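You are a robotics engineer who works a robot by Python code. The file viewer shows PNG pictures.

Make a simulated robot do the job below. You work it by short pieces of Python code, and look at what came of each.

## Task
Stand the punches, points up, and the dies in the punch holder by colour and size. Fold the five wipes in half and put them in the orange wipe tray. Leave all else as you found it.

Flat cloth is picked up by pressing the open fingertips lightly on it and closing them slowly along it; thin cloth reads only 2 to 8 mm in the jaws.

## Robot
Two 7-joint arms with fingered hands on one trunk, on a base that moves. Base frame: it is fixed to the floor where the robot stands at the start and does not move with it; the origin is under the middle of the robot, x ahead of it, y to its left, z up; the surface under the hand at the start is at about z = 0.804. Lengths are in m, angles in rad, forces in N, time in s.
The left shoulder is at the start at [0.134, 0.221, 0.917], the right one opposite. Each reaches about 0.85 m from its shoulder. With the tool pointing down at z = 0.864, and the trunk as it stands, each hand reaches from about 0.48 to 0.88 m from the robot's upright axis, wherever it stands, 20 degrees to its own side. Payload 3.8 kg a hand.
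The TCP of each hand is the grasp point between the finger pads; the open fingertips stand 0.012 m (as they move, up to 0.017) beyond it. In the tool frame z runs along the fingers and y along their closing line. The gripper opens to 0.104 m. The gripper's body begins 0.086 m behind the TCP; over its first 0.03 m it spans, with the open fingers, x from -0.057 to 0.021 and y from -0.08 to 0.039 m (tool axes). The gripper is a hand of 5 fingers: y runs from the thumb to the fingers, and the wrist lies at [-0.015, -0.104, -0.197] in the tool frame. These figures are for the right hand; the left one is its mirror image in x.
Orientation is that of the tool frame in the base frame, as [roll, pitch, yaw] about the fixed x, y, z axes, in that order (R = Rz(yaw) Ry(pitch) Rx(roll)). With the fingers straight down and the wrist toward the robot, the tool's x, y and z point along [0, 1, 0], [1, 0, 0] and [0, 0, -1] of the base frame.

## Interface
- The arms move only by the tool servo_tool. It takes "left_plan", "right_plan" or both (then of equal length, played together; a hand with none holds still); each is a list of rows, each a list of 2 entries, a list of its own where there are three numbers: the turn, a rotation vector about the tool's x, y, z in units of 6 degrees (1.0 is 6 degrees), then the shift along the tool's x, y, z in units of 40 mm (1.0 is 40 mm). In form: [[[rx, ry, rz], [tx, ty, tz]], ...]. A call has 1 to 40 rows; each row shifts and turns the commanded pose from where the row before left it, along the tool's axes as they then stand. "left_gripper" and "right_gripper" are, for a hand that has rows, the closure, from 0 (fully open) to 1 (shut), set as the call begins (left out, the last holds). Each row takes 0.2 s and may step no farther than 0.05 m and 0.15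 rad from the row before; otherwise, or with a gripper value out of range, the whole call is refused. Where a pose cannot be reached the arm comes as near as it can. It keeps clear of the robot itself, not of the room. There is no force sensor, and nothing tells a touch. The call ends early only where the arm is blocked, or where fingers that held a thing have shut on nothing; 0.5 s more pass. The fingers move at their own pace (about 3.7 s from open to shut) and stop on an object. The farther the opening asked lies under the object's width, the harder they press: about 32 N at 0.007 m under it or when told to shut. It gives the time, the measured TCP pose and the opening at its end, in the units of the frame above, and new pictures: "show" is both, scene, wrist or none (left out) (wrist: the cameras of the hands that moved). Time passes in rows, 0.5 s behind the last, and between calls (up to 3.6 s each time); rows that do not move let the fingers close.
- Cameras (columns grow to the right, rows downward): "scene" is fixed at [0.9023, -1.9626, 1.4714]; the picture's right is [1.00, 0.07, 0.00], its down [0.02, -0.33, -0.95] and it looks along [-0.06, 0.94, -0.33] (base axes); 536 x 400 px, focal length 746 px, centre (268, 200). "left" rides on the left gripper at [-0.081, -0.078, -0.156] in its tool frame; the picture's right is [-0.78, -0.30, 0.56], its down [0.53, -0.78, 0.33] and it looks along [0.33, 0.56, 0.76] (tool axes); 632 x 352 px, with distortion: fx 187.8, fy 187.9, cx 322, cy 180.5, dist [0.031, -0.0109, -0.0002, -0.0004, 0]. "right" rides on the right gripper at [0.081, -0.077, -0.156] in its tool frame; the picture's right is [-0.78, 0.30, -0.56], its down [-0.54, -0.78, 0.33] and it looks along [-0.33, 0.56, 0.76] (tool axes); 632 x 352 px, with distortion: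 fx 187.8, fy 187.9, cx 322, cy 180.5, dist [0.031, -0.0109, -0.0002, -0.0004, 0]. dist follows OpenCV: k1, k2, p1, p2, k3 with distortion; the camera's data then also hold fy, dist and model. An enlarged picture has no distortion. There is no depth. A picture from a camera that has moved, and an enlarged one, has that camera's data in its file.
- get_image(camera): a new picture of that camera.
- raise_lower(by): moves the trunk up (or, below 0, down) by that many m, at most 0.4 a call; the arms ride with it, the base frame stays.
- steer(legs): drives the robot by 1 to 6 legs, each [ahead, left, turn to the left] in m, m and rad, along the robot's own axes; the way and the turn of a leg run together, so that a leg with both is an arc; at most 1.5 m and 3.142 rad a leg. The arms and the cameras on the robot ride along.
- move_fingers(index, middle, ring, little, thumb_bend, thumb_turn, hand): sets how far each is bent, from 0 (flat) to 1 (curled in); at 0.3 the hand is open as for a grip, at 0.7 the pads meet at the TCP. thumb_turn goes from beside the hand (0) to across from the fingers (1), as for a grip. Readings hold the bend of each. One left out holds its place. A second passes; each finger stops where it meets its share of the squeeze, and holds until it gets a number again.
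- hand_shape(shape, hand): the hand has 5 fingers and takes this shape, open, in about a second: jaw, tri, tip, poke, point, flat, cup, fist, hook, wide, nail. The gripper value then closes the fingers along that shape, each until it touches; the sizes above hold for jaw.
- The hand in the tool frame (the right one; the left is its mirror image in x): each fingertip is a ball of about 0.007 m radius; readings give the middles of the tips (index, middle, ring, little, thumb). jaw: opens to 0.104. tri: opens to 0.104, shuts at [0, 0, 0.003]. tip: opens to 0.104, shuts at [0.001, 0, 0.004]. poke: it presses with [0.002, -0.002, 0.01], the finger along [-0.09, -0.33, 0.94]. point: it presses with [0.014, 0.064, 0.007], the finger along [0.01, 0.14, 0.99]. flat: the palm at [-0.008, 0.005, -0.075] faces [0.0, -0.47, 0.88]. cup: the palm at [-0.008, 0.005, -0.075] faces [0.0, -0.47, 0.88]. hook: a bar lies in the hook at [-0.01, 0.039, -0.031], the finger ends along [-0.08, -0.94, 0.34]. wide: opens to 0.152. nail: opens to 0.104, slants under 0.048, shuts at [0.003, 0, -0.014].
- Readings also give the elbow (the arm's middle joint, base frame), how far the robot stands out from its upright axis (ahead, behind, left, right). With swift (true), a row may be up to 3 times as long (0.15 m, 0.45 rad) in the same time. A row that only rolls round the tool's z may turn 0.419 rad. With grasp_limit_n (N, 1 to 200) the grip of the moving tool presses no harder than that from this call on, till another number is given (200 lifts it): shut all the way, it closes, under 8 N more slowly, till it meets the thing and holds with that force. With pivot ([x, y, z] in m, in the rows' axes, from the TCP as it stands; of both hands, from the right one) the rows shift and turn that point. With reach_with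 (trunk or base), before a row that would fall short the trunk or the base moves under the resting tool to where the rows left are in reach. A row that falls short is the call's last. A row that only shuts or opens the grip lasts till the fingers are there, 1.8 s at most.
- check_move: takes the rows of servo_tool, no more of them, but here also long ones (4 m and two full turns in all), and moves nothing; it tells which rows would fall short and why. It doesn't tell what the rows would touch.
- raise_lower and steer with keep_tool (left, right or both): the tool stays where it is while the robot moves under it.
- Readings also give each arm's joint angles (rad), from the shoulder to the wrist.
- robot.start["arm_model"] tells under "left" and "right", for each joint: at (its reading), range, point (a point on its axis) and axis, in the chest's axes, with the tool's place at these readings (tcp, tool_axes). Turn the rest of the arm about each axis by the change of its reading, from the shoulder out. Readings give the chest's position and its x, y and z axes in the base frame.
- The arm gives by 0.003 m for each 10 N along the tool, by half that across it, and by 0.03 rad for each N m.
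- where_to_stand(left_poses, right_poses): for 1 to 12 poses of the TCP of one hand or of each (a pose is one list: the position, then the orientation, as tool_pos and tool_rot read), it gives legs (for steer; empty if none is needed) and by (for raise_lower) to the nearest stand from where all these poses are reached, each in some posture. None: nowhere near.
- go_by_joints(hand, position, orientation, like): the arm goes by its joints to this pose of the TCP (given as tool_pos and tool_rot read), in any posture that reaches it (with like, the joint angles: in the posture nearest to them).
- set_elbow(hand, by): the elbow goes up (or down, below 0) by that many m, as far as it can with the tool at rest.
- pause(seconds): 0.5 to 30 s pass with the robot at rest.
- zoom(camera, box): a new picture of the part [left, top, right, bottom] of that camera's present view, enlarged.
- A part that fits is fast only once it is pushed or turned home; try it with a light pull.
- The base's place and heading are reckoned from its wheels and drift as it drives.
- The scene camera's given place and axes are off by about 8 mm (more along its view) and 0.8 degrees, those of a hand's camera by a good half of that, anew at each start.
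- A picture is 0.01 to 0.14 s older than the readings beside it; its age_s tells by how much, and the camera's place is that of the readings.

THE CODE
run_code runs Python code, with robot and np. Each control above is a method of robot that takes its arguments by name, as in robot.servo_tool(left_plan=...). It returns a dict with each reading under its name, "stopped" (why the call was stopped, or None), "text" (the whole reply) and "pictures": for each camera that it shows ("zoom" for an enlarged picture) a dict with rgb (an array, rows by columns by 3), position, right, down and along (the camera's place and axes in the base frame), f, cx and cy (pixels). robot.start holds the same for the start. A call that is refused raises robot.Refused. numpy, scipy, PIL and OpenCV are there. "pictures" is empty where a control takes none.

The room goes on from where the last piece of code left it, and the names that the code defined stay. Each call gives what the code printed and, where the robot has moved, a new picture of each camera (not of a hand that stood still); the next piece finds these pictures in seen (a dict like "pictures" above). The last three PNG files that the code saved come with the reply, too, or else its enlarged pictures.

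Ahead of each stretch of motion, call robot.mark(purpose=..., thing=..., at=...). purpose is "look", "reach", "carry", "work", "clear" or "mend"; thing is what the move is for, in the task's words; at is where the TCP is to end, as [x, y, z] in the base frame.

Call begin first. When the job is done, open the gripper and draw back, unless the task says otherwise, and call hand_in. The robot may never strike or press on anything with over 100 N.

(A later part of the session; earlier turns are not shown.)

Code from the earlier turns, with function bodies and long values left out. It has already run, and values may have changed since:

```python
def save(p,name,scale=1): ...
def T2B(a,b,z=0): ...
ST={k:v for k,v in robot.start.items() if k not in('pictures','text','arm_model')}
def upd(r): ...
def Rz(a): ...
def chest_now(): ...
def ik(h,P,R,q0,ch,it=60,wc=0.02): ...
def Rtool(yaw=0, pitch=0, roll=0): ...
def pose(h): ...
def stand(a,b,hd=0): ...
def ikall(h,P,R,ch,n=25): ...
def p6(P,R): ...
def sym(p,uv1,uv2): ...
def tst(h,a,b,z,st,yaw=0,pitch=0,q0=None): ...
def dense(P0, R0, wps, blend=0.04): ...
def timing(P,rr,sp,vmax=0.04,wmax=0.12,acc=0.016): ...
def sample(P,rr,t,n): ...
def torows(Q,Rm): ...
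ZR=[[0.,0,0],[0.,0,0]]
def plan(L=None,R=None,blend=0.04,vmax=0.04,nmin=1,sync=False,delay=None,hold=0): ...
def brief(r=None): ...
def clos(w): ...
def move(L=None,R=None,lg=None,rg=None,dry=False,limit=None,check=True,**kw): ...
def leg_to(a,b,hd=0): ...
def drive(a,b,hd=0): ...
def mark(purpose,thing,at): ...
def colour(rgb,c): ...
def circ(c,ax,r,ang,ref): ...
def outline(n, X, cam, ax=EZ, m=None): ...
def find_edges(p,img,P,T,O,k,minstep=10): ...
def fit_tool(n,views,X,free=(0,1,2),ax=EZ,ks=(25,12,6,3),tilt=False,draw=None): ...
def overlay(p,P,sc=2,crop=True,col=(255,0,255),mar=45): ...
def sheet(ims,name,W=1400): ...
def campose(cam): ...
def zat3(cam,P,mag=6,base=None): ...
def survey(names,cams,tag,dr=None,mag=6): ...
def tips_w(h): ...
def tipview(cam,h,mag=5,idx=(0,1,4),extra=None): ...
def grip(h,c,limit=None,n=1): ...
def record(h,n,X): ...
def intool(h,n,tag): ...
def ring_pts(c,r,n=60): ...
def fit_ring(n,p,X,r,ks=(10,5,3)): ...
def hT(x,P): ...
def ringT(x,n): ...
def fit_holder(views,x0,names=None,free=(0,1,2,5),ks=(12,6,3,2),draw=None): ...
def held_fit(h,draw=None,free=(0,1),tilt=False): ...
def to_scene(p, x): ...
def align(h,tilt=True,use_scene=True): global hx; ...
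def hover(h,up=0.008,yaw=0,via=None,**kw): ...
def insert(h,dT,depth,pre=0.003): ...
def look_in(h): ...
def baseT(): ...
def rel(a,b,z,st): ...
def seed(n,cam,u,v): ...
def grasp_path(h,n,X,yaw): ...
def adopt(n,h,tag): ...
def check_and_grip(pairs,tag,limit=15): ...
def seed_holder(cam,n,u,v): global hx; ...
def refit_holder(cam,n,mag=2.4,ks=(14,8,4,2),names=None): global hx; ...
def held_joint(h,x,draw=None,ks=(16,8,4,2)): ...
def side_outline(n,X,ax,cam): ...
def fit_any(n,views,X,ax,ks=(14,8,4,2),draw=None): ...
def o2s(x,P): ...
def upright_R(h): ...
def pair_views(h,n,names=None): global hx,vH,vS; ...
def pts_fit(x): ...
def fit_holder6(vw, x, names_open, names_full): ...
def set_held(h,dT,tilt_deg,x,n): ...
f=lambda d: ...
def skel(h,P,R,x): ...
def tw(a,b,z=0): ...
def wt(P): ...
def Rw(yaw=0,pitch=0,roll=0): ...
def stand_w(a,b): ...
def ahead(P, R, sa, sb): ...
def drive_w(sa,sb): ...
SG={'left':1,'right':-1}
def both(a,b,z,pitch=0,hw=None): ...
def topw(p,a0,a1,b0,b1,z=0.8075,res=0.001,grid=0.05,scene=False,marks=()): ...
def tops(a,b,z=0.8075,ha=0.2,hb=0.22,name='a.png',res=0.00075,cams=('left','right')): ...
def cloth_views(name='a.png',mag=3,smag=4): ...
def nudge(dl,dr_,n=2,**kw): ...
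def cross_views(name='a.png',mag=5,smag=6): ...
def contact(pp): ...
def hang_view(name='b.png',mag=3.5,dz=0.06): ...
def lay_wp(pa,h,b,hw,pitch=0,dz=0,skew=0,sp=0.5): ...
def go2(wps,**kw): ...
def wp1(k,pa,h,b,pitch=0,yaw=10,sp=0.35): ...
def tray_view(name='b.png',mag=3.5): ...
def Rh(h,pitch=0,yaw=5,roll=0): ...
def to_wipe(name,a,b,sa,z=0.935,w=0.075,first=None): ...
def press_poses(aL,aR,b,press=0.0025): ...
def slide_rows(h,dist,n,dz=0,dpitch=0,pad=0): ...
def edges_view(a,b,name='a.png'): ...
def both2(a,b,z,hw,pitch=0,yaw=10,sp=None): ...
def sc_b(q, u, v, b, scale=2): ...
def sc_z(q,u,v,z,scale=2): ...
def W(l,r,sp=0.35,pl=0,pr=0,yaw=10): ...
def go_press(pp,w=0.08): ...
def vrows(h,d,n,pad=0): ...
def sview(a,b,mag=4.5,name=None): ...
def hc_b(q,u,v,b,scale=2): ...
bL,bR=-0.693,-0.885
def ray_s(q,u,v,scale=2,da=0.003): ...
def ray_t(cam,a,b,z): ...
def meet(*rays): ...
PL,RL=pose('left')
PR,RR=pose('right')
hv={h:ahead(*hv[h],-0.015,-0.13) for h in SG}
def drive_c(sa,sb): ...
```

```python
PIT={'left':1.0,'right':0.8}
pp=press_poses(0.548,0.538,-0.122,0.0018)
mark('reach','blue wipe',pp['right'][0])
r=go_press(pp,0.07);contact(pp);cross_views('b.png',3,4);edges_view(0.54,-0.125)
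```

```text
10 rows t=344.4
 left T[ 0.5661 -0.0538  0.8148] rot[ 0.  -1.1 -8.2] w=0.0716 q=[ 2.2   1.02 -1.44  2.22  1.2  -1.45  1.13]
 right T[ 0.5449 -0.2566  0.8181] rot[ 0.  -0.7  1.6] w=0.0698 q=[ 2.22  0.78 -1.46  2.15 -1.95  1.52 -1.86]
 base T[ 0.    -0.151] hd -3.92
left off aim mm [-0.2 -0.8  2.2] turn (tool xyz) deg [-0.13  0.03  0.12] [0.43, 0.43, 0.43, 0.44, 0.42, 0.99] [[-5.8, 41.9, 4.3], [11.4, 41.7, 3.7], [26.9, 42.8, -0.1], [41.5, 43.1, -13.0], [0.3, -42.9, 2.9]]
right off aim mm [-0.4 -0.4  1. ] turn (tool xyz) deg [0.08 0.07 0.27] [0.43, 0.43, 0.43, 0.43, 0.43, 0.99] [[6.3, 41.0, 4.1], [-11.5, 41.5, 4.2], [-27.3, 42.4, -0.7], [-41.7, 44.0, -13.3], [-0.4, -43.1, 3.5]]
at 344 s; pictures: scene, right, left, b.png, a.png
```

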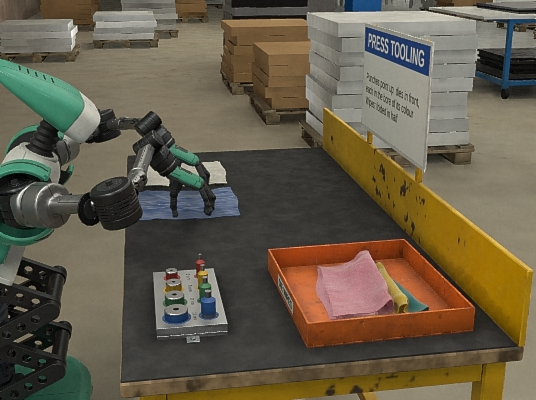

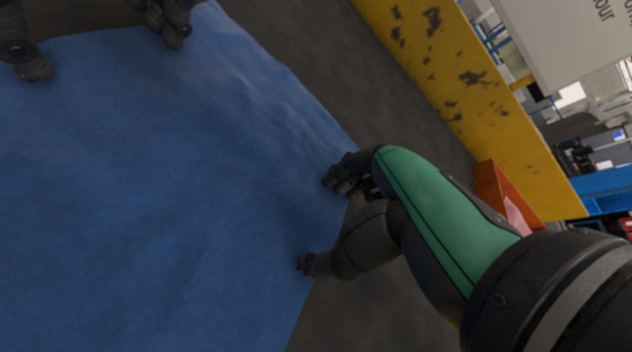

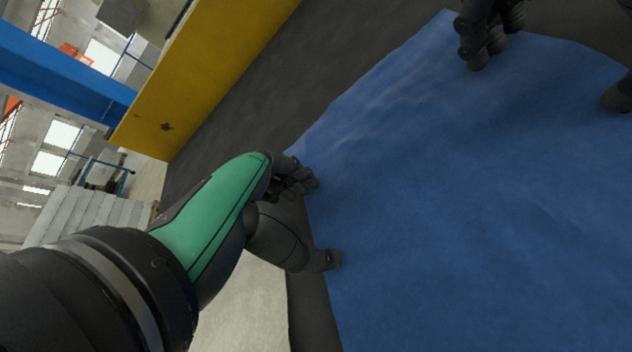

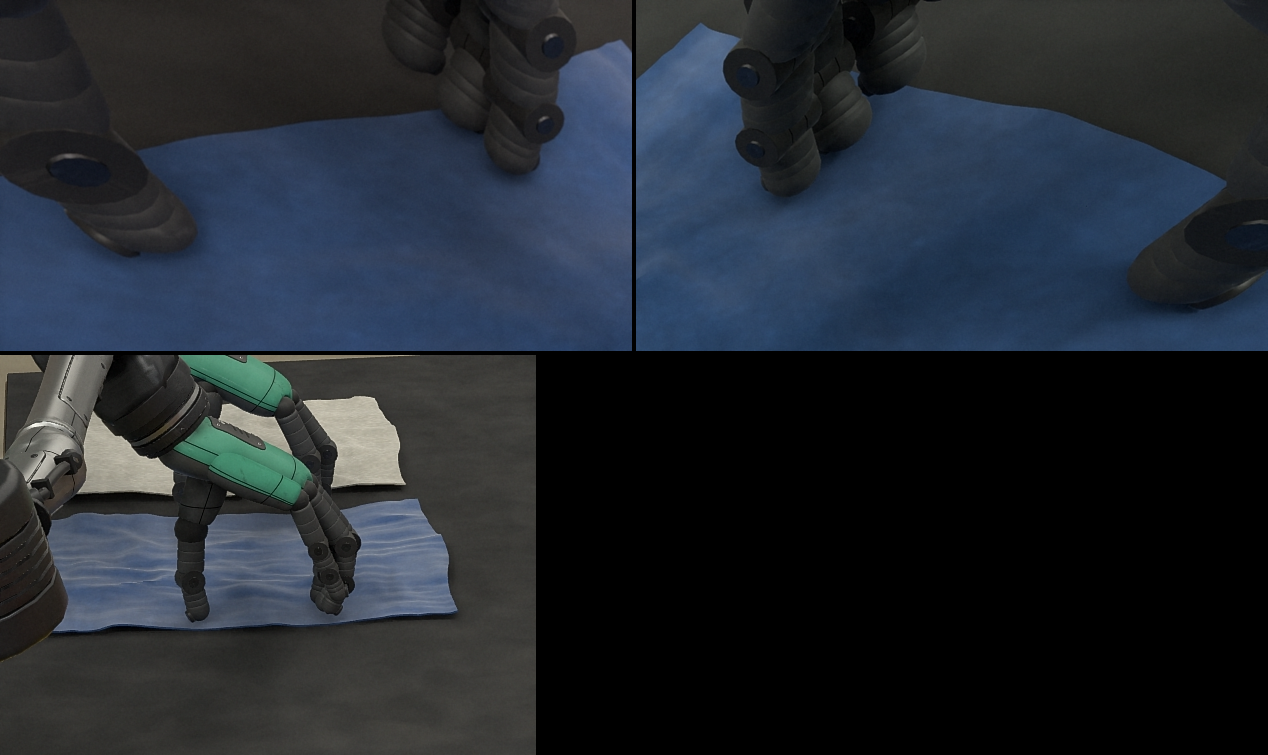

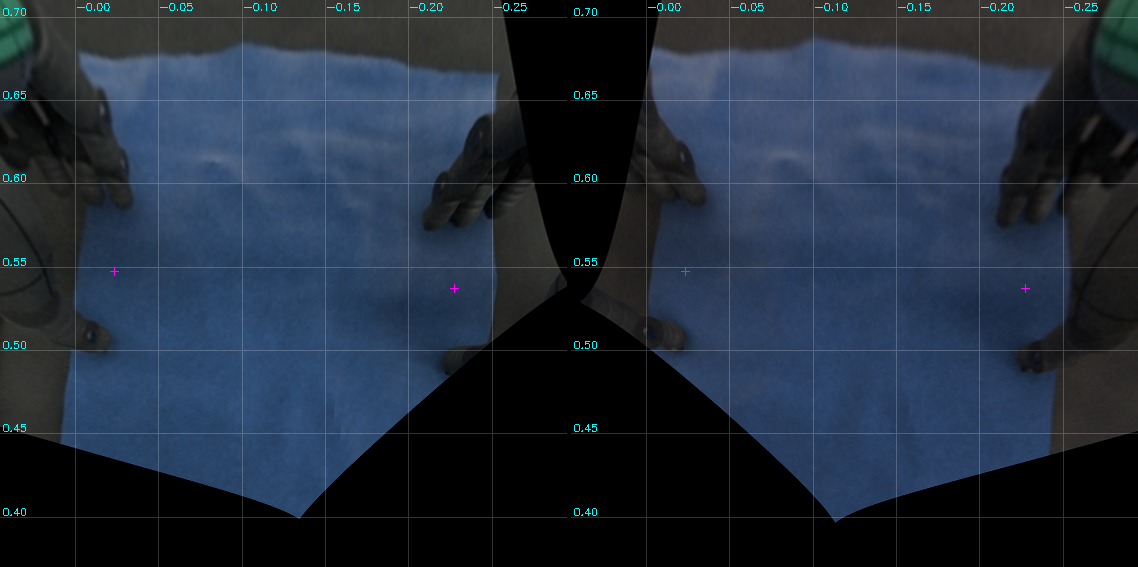

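```python
mark('work','blue wipe',pose('right')[0])
q0=sview(0.55,-0.115)
r=upd(robot.servo_tool(left_plan=[ZR]*5,right_plan=[[[0,0,0],[0,0,0.0008/0.04]]]+[ZR]*4,left_gripper=clos(0.036),right_gripper=clos(0.036)));brief(r)
pp['right']=(pp['right'][0]-[0,0,0.0008],pp['right'][1])
if r.get('stopped'): print(r['text'][:400])
contact(pp);cross_views('b.png',3,4);edges_view(0.54,-0.125)
q1=sview(0.55,-0.115);sheet([q0['rgb'],q1['rgb']],'c.png')
```

```text
t=346.4 STOPPED: stopped in row 1 (right hand): the held thing left the tool; the commanded pose is now the measured one
 left T[ 0.5671 -0.0533  0.8148] rot[ 0.  -1.3 -8.2] w=0.0112 q=[ 2.2   1.03 -1.44  2.22  1.2  -1.45  1.14]
 right T[ 0.5471 -0.2567  0.8187] rot[ 0.  -0.8  2. ] w=0.0371 q=[ 2.22  0.78 -1.45  2.15 -1.95  1.51 -1.87]
 base T[ 0.    -0.151] hd -3.92
time_s: 346.4
left_tool_pos: [0.5638, 0.081, 0.8148]
left_tool_rot: [3.119, -0.002, 1.665]
left_gripper_width: 0.0112
left_shape: jaw
left_bend: [0.71, 0.7, 0.71, 0.71, 0.63, 1.0]
left_fingertips: [[-0.0062, 0.0061, 0.003], [0.0107, 0.0081, 0.0029], [0.0281, 0.0034, 0.0002], [0.043, 0.0072, -0.0121], [-0.0011, -0.0131, 0.0013]]
left_joint angles: [2.199, 1.026, -1.442, 2.222, 1.203, -1.449, 1.136]
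left off aim mm [ 0.8 -0.3  2.2] turn (tool xyz) deg [-0.3   0.03  0.07] [0.71, 0.7, 0.71, 0.71, 0.63, 1.0] [[-6.2, 6.1, 3.0], [10.7, 8.1, 2.9], [28.1, 3.4, 0.2], [43.0, 7.2, -12.1], [-1.1, -13.1, 1.3]]
right off aim mm [ 1.7 -0.5  2.4] turn (tool xyz) deg [ 0.02  0.07 -0.13] [0.57, 0.56, 0.56, 0.56, 0.55, 1.0] [[5.6, 24.7, 4.7], [-11.1, 24.5, 3.7], [-26.8, 25.6, 0.0], [-43.1, 28.2, -12.1], [0.1, -27.4, 3.0]]
at 347 s; pictures: scene, right, left, b.png, a.png, c.png
```

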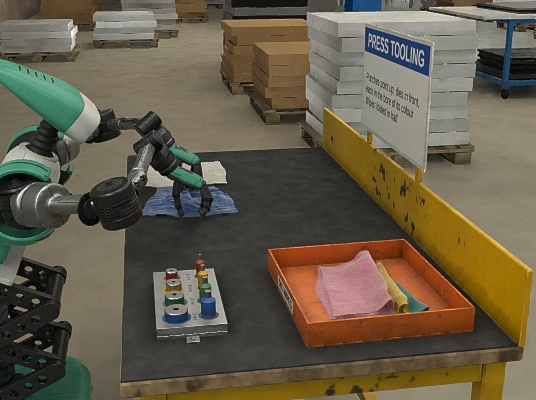

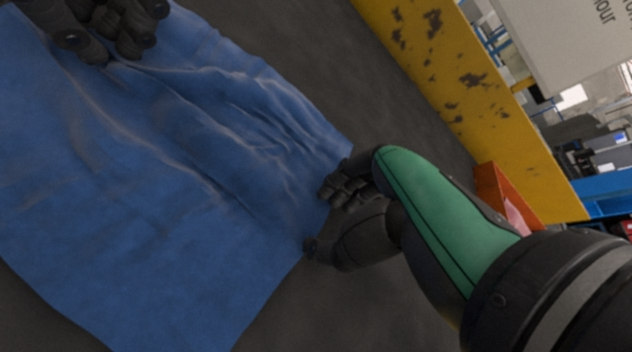

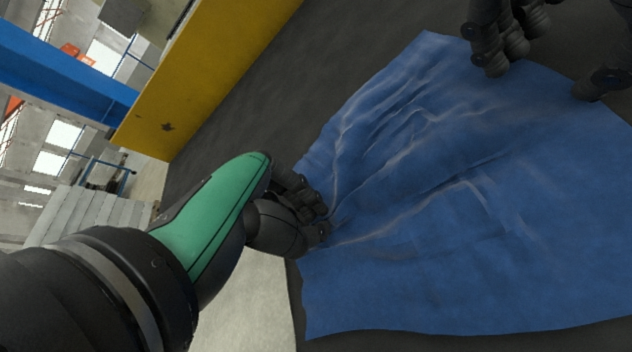

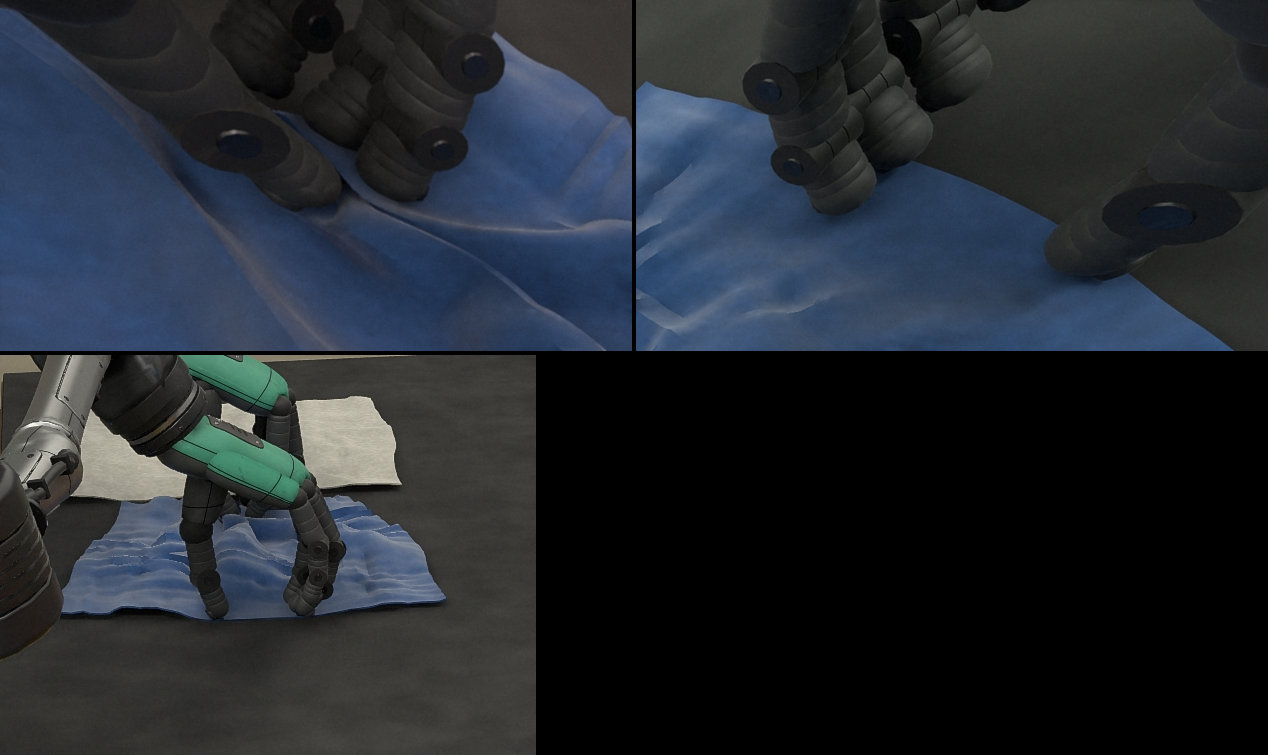

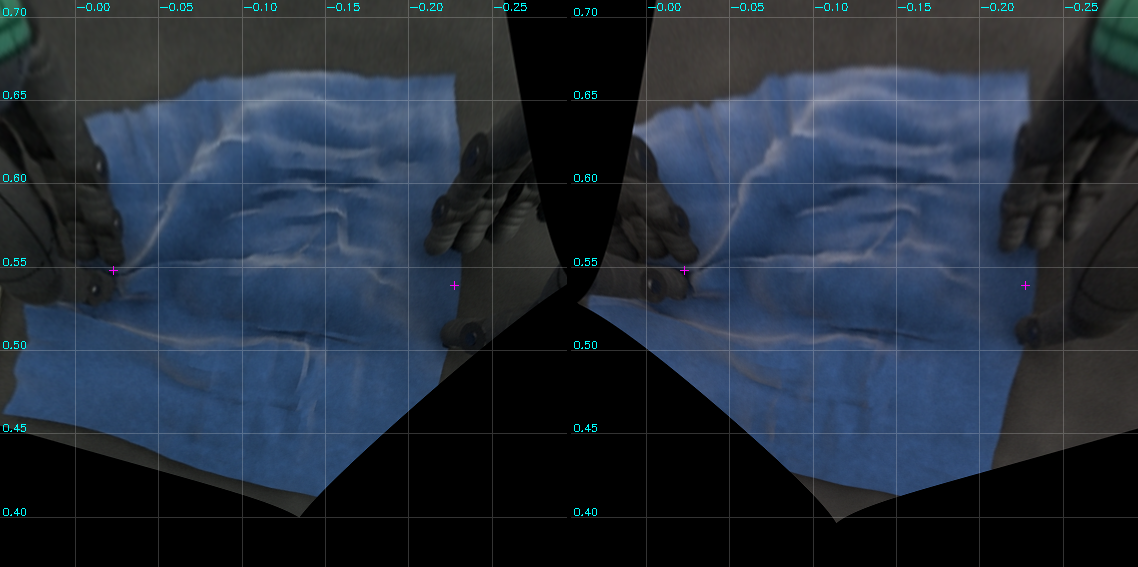

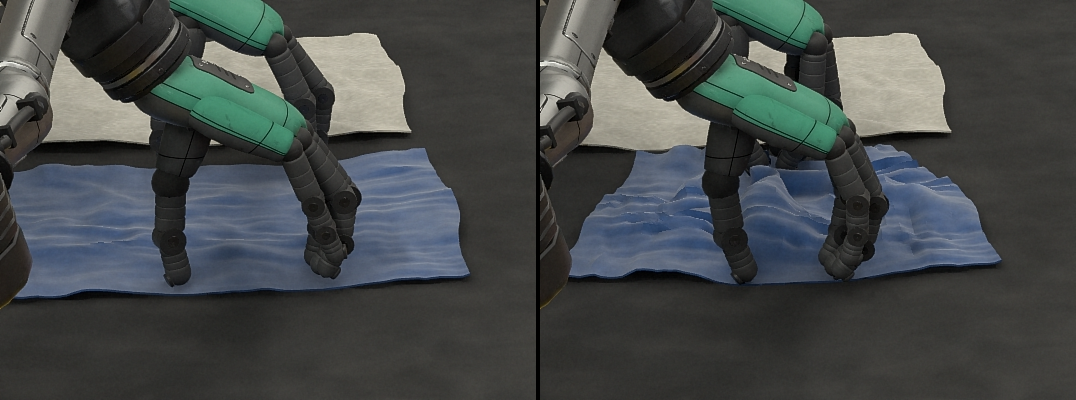

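```python
PL,RL=pose('left');PR,RR=pose('right')
mark('mend','blue wipe',tw(0.54,-0.208,0.85))
r=move(L=[(PL+[0,0,0.025],RL,0.3),(tw(0.545,-0.018,0.852),Rh('left',0.9,8),0.3)],R=[(PR+[0,0,0.02],RR,0.3),(tw(0.54,-0.208,0.852),Rh('right',0.8,10),0.3)],lg=clos(0.05),rg=clos(0.065),blend=0.01,sync=True,hold=2)
cross_views('b.png',2,4.5);edges_view(0.54,-0.11)
```

```text
7 rows t=349.3
 left T[ 0.5642 -0.0479  0.851 ] rot[  0.   -0.7 -11. ] w=0.0482 q=[ 2.24  1.03 -1.37  2.18  1.31 -1.48  1.03]
 right T[ 0.5488 -0.2377  0.8512] rot[-0.2 -1.1  6.7] w=0.0641 q=[ 2.26  0.72 -1.4   2.09 -1.88  1.52 -1.96]
 base T[ 0.    -0.151] hd -3.92
at 349 s; pictures: scene, right, left, b.png, a.png
```

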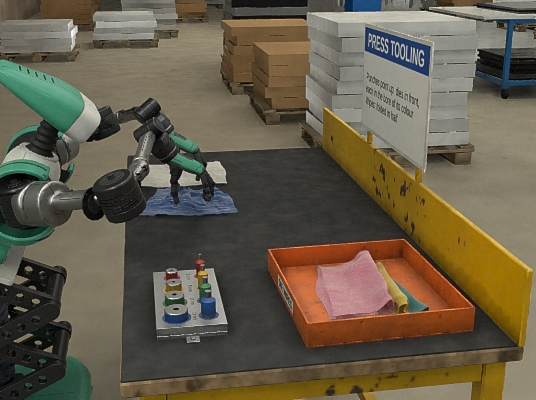

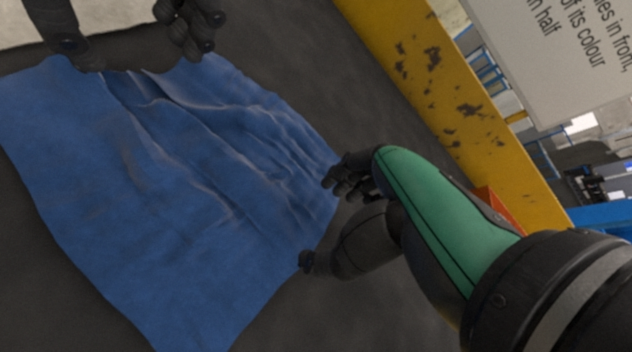

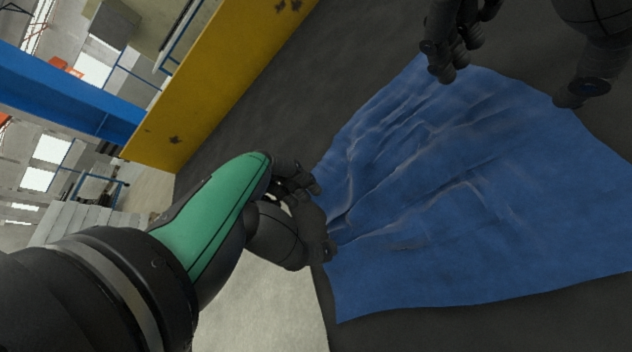

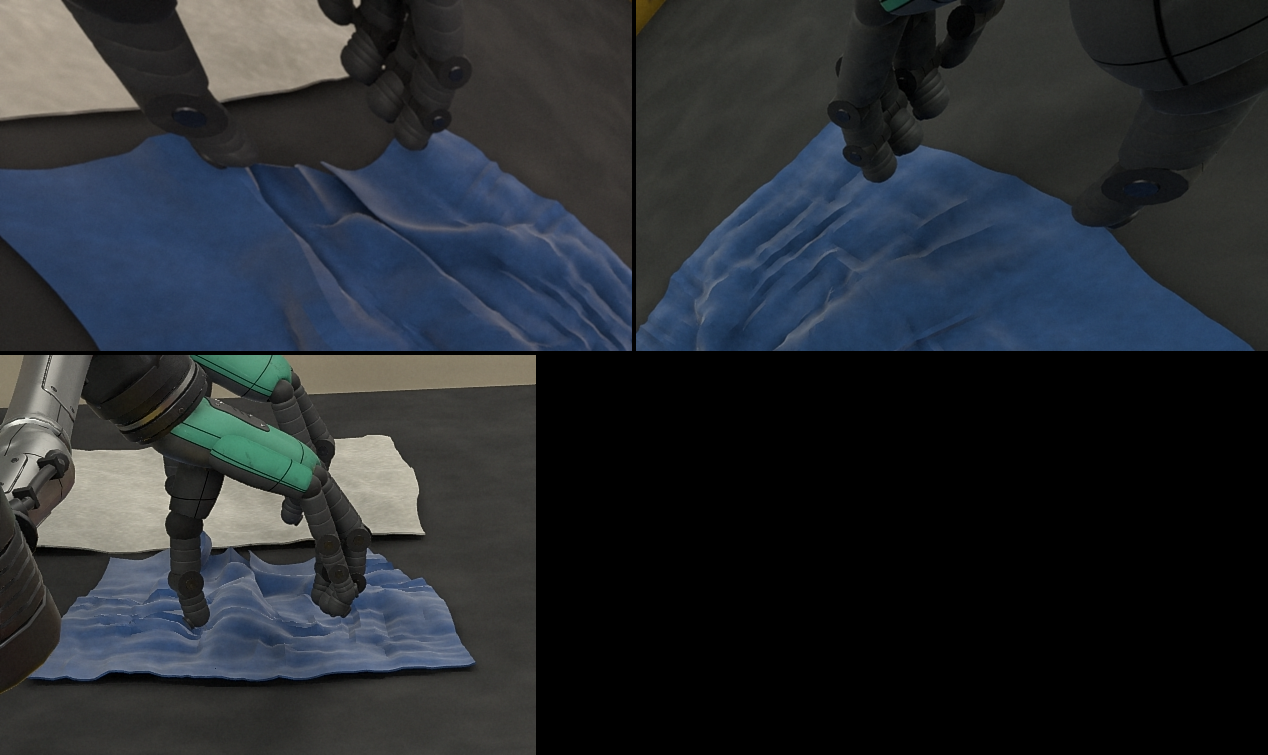

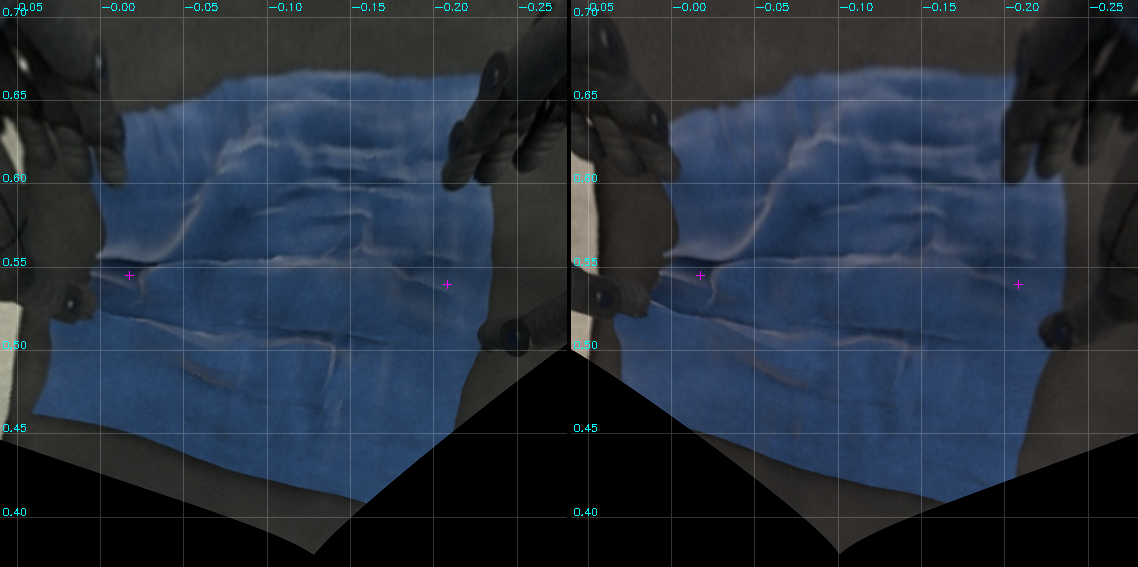

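```python
Pr=tw(0.533,-0.203,0.8169);Rr=Rh('right',0.8,11)
mark('mend','blue wipe',Pr)
r=move(L=[(tw(0.545,-0.024,0.85),Rh('left',0.9,15),0.3)],R=[(Pr+[0,0,0.012],Rr,0.35),(Pr,Rr,0.12)],blend=0.004)
pp={'left':pose('left'),'right':(Pr,Rr)};contact(pp)
q0=sview(0.55,-0.115)
mark('work','blue wipe',Pr)
r=upd(robot.servo_tool(right_plan=[ZR]*8,right_gripper=1.0,grasp_limit_n=7));brief(r)
if r.get('stopped'): print(r['text'][:100])
contact(pp);cross_views('b.png',2.5,4.5);edges_view(0.54,-0.11)
q1=sview(0.55,-0.115);sheet([q0['rgb'],q1['rgb']],'c.png')
```

```text
5 rows t=350.8
 left T[ 0.5647 -0.0536  0.8504] rot[ -0.   -1.2 -18.2] w=0.0482 q=[ 2.22  1.05 -1.35  2.17  1.34 -1.41  0.9 ]
 right T[ 0.5426 -0.2318  0.818 ] rot[-0.1 -0.6  7.9] w=0.0641 q=[ 2.21  0.73 -1.44  2.14 -1.94  1.48 -1.93]
 base T[ 0.    -0.151] hd -3.92
left off aim mm [0. 0. 0.] turn (tool xyz) deg [0. 0. 0.] [0.51, 0.51, 0.51, 0.51, 0.51, 1.0] [[-6.1, 31.9, 5.3], [11.1, 32.5, 3.8], [27.7, 33.1, -0.2], [42.4, 34.9, -12.7], [-0.1, -33.2, 3.2]]
right off aim mm [-0.1  0.2  1.1] turn (tool xyz) deg [ 0.18  0.04 -0.04] [0.45, 0.45, 0.45, 0.45, 0.46, 0.99] [[6.0, 38.9, 4.3], [-11.7, 39.2, 4.0], [-26.5, 40.4, 0.0], [-42.6, 41.0, -11.3], [-0.1, -39.7, 2.6]]
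t=355.2
 left T[ 0.5647 -0.0535  0.8504] rot[ -0.   -1.2 -18.2] w=0.0482 q=[ 2.22  1.05 -1.35  2.17  1.34 -1.41  0.9 ]
 right T[ 0.5423 -0.2319  0.8181] rot[-0.1 -0.6  7.9] w=0.0036 q=[ 2.21  0.73 -1.44  2.14 -1.94  1.48 -1.93]
 base T[ 0.    -0.151] hd -3.92
left off aim mm [0.  0.1 0. ] turn (tool xyz) deg [0. 0. 0.] [0.51, 0.51, 0.51, 0.51, 0.51, 1.0] [[-6.1, 31.9, 5.3], [11.1, 32.5, 3.8], [27.7, 33.1, -0.2], [42.4, 34.9, -12.7], [-0.1, -33.2, 3.2]]
right off aim mm [-0.4  0.1  1.2] turn (tool xyz) deg [ 0.18  0.04 -0.04] [0.72, 0.72, 0.72, 0.44, 0.6, 1.0] [[5.7, -4.0, 2.1], [-11.2, -2.6, 3.8], [-26.7, 0.0, 1.3], [-43.4, 44.0, -11.9], [1.1, -19.6, 1.3]]
at 355 s; pictures: scene, right, left, b.png, a.png, c.png
```

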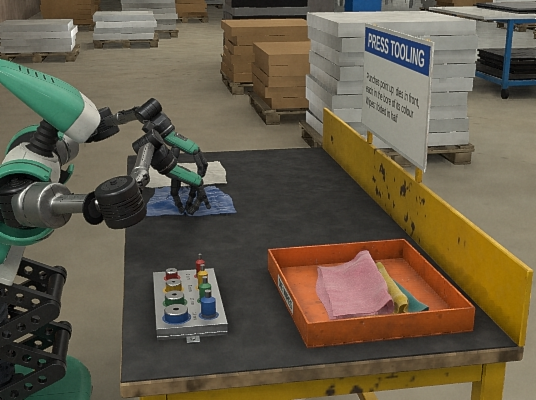

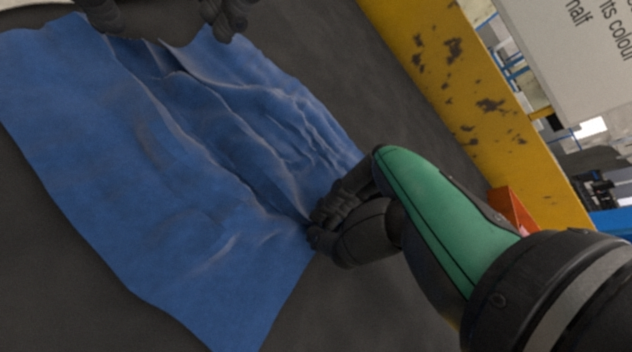

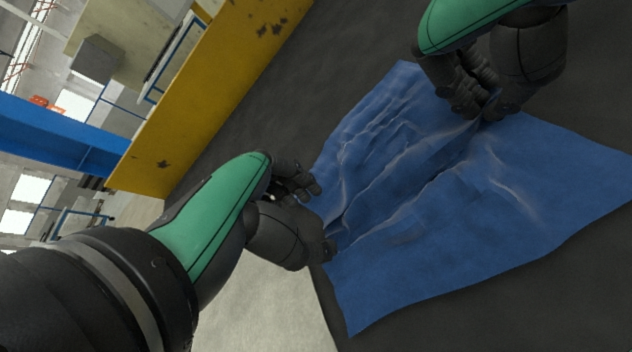

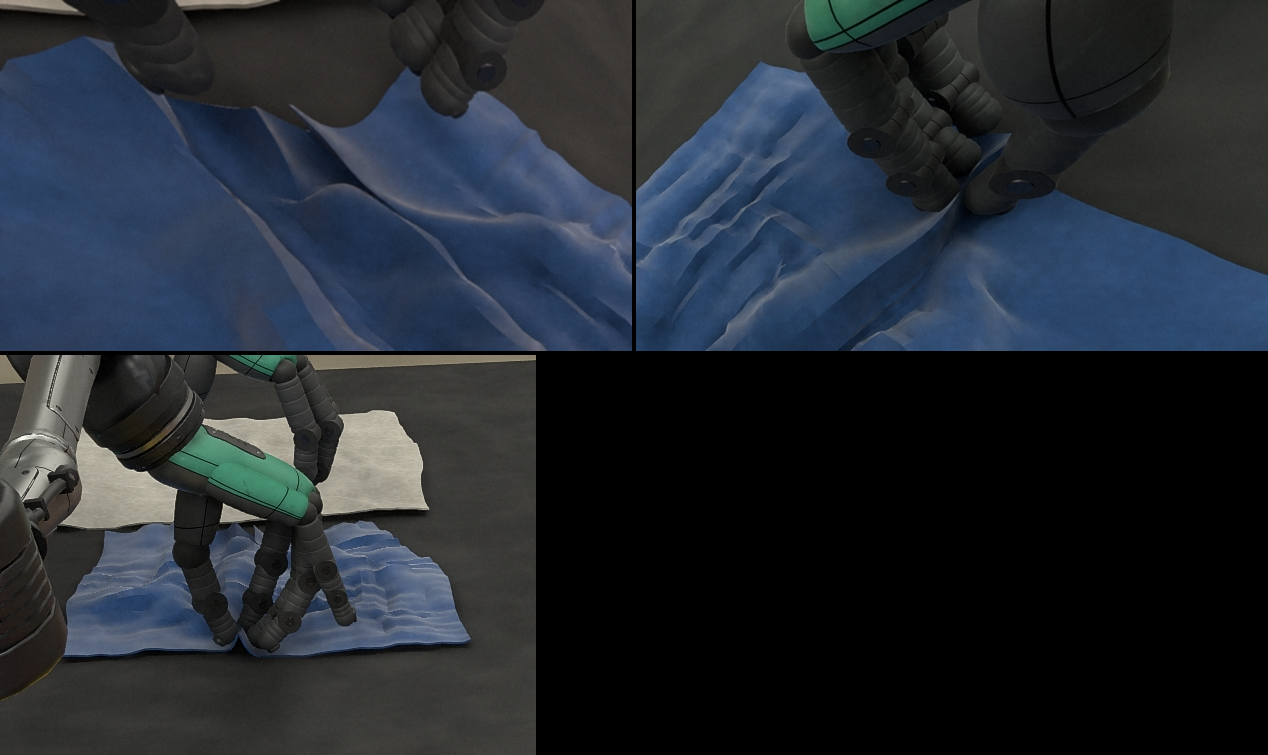

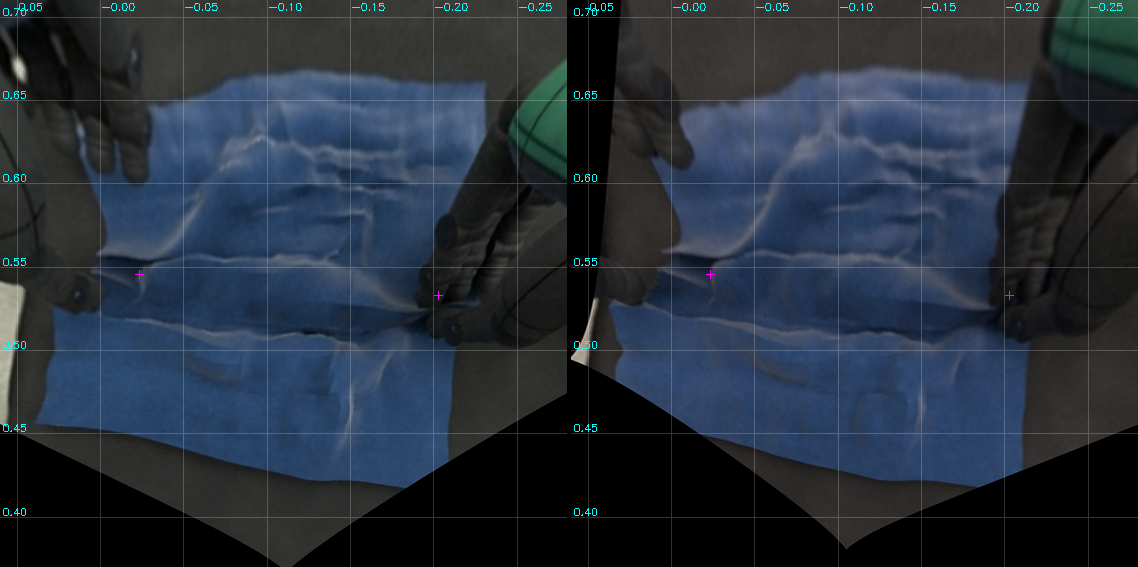

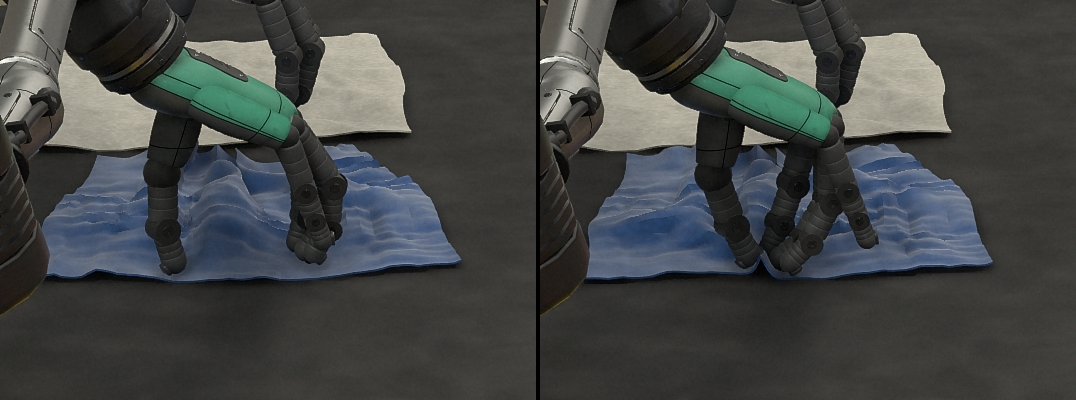

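```python
brief()
tops(0.545,-0.06,z=0.821,ha=0.08,hb=0.10,res=0.00032,name='a.png')
qb=zat3('scene',T2B(0.54,-0.04,0.82),8);save(qb,'b.png',2)
qa=zat3('right',tw(0.545,-0.04,0.82),2.6);save(qa,'c.png',2)
```

```text
t=355.2
 left T[ 0.5647 -0.0535  0.8504] rot[ -0.   -1.2 -18.2] w=0.0482 q=[ 2.22  1.05 -1.35  2.17  1.34 -1.41  0.9 ]
 right T[ 0.5423 -0.2319  0.8181] rot[-0.1 -0.6  7.9] w=0.0036 q=[ 2.21  0.73 -1.44  2.14 -1.94  1.48 -1.93]
 base T[ 0.    -0.151] hd -3.92
at 355 s; pictures: a.png, b.png, c.png
```

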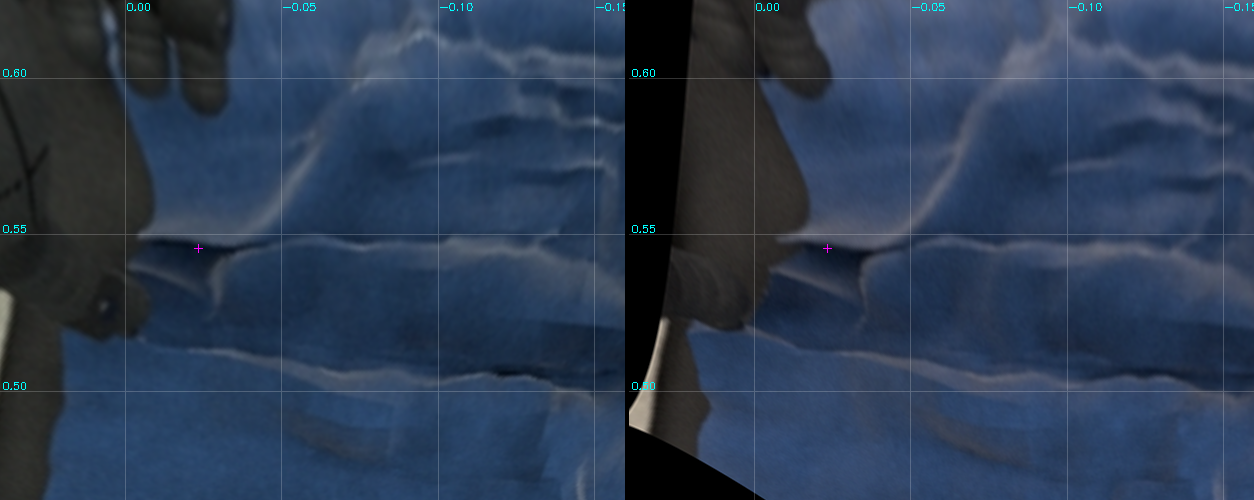

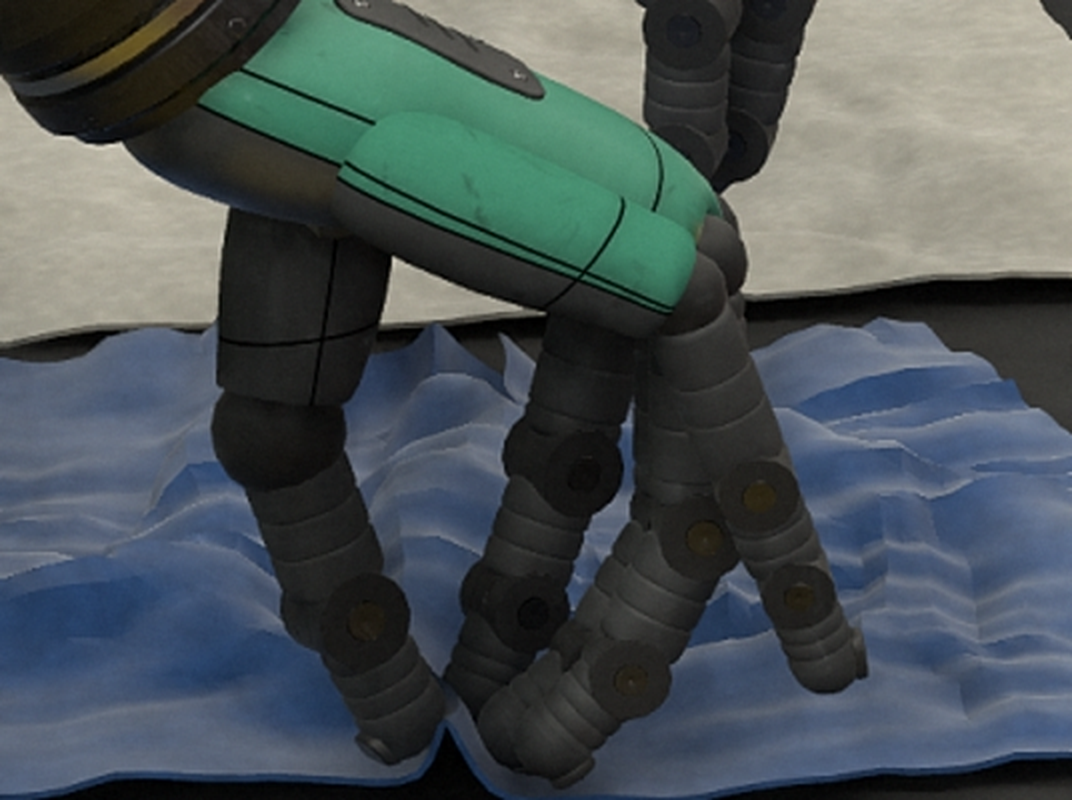

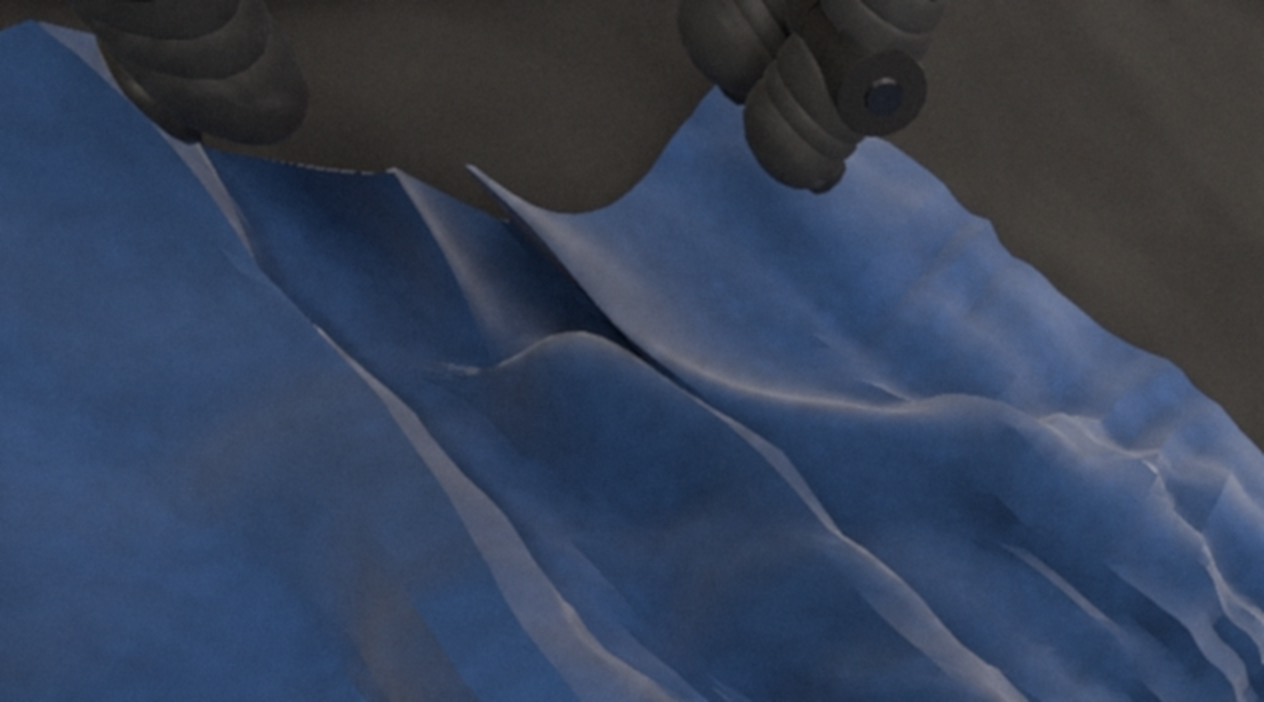

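```python
Pl=tw(0.541,-0.035,0.8137);Rl=Rh('left',0.9,20)
mark('mend','blue wipe',Pl)
r=move(L=[(Pl+[0,0,0.024],Rl,0.2),(Pl,Rl,0.13)],lg=clos(0.027),blend=0.004)
pp['left']=(Pl,Rl);contact(pp)
qa=zat3('right',tw(0.545,-0.04,0.82),2.6);save(qa,'c.png',1.6)
qc=zat3('left',tw(0.545,-0.04,0.82),3);save(qc,'a.png',1.6)
```

```text
9 rows t=357.3
 left T[ 0.5598 -0.0645  0.8156] rot[ -0.   -1.  -22.8] w=0.0274 q=[ 2.17  1.07 -1.41  2.22  1.3  -1.31  0.87]
 right T[ 0.5421 -0.232   0.8182] rot[-0.1 -0.6  7.9] w=0.0036 q=[ 2.21  0.73 -1.44  2.14 -1.94  1.48 -1.93]
 base T[ 0.    -0.151] hd -3.92
left off aim mm [0.1 0.2 1.9] turn (tool xyz) deg [-0.16 -0.13 -0.32] [0.59, 0.6, 0.59, 0.6, 0.6, 1.0] [[-6.7, 20.6, 5.1], [11.0, 19.6, 4.3], [26.8, 21.2, -0.3], [41.8, 22.6, -12.4], [0.1, -21.1, 2.5]]
right off aim mm [-0.5  0.   1.3] turn (tool xyz) deg [ 0.18  0.04 -0.04] [0.72, 0.72, 0.72, 0.44, 0.6, 1.0] [[5.7, -4.0, 2.1], [-11.2, -2.6, 3.8], [-26.7, 0.0, 1.3], [-43.4, 44.0, -11.9], [1.1, -19.6, 1.3]]
at 357 s; pictures: scene, left, c.png, a.png
```

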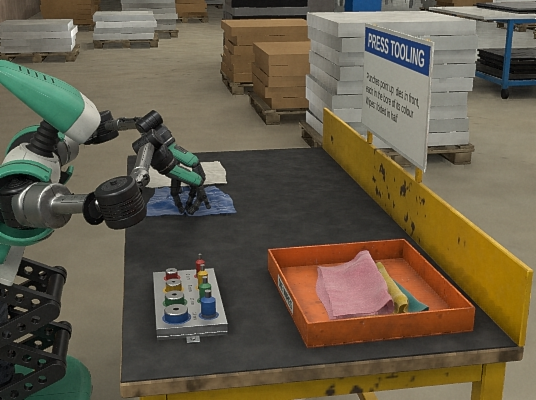

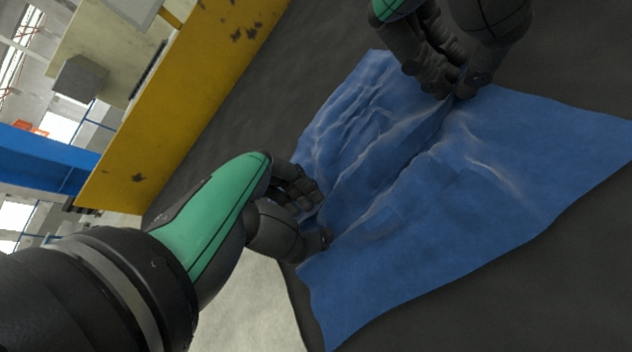

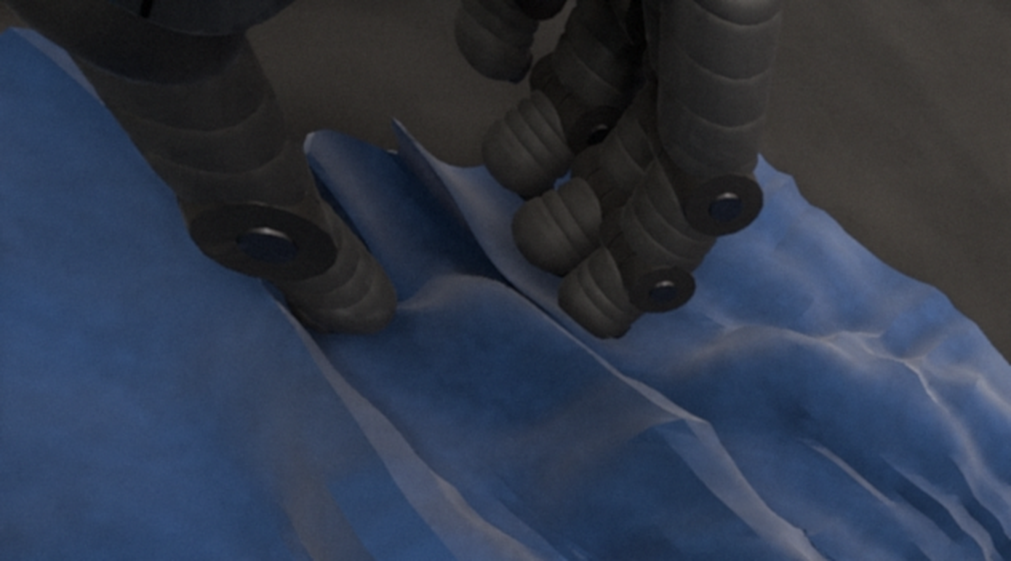

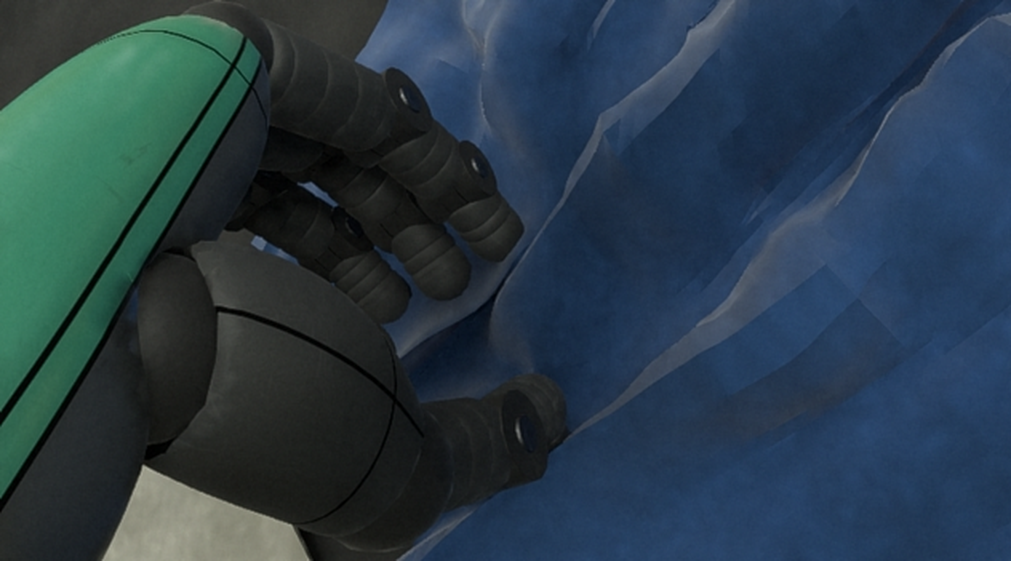

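```python
mark('work','blue wipe',Pl)
r=upd(robot.servo_tool(left_plan=[[[0,0,0],[0,0,-0.0005/0.04]]]+[ZR]*7,left_gripper=1.0,grasp_limit_n=7));brief(r)
if r.get('stopped'): print(r['text'][:100])
contact(pp)
qa=zat3('right',tw(0.545,-0.04,0.82),2.6);save(qa,'c.png',1.6)
qc=zat3('left',tw(0.545,-0.04,0.82),3);save(qc,'a.png',1.6)
```

```text
t=360.8
 left T[ 0.5599 -0.0646  0.8158] rot[  0.1  -1.2 -22.9] w=0.0040 q=[ 2.17  1.06 -1.41  2.22  1.3  -1.31  0.87]
 right T[ 0.542  -0.232   0.8181] rot[-0.1 -0.6  7.9] w=0.0036 q=[ 2.21  0.73 -1.44  2.14 -1.94  1.48 -1.93]
 base T[ 0.    -0.151] hd -3.92
left off aim mm [0.2 0.1 2.1] turn (tool xyz) deg [-0.28 -0.02 -0.21] [0.64, 0.67, 0.7, 0.69, 0.7, 1.0] [[-5.5, 15.2, 2.7], [10.6, 9.7, 4.4], [27.8, 8.1, 0.9], [41.9, 9.6, -11.8], [-0.7, -3.1, 1.6]]
right off aim mm [-0.6  0.1  1.2] turn (tool xyz) deg [ 0.18  0.04 -0.04] [0.72, 0.72, 0.72, 0.44, 0.6, 1.0] [[5.7, -4.0, 2.1], [-11.2, -2.6, 3.8], [-26.7, 0.0, 1.3], [-43.4, 44.0, -11.9], [1.1, -19.6, 1.3]]
at 361 s; pictures: scene, left, c.png, a.png
```

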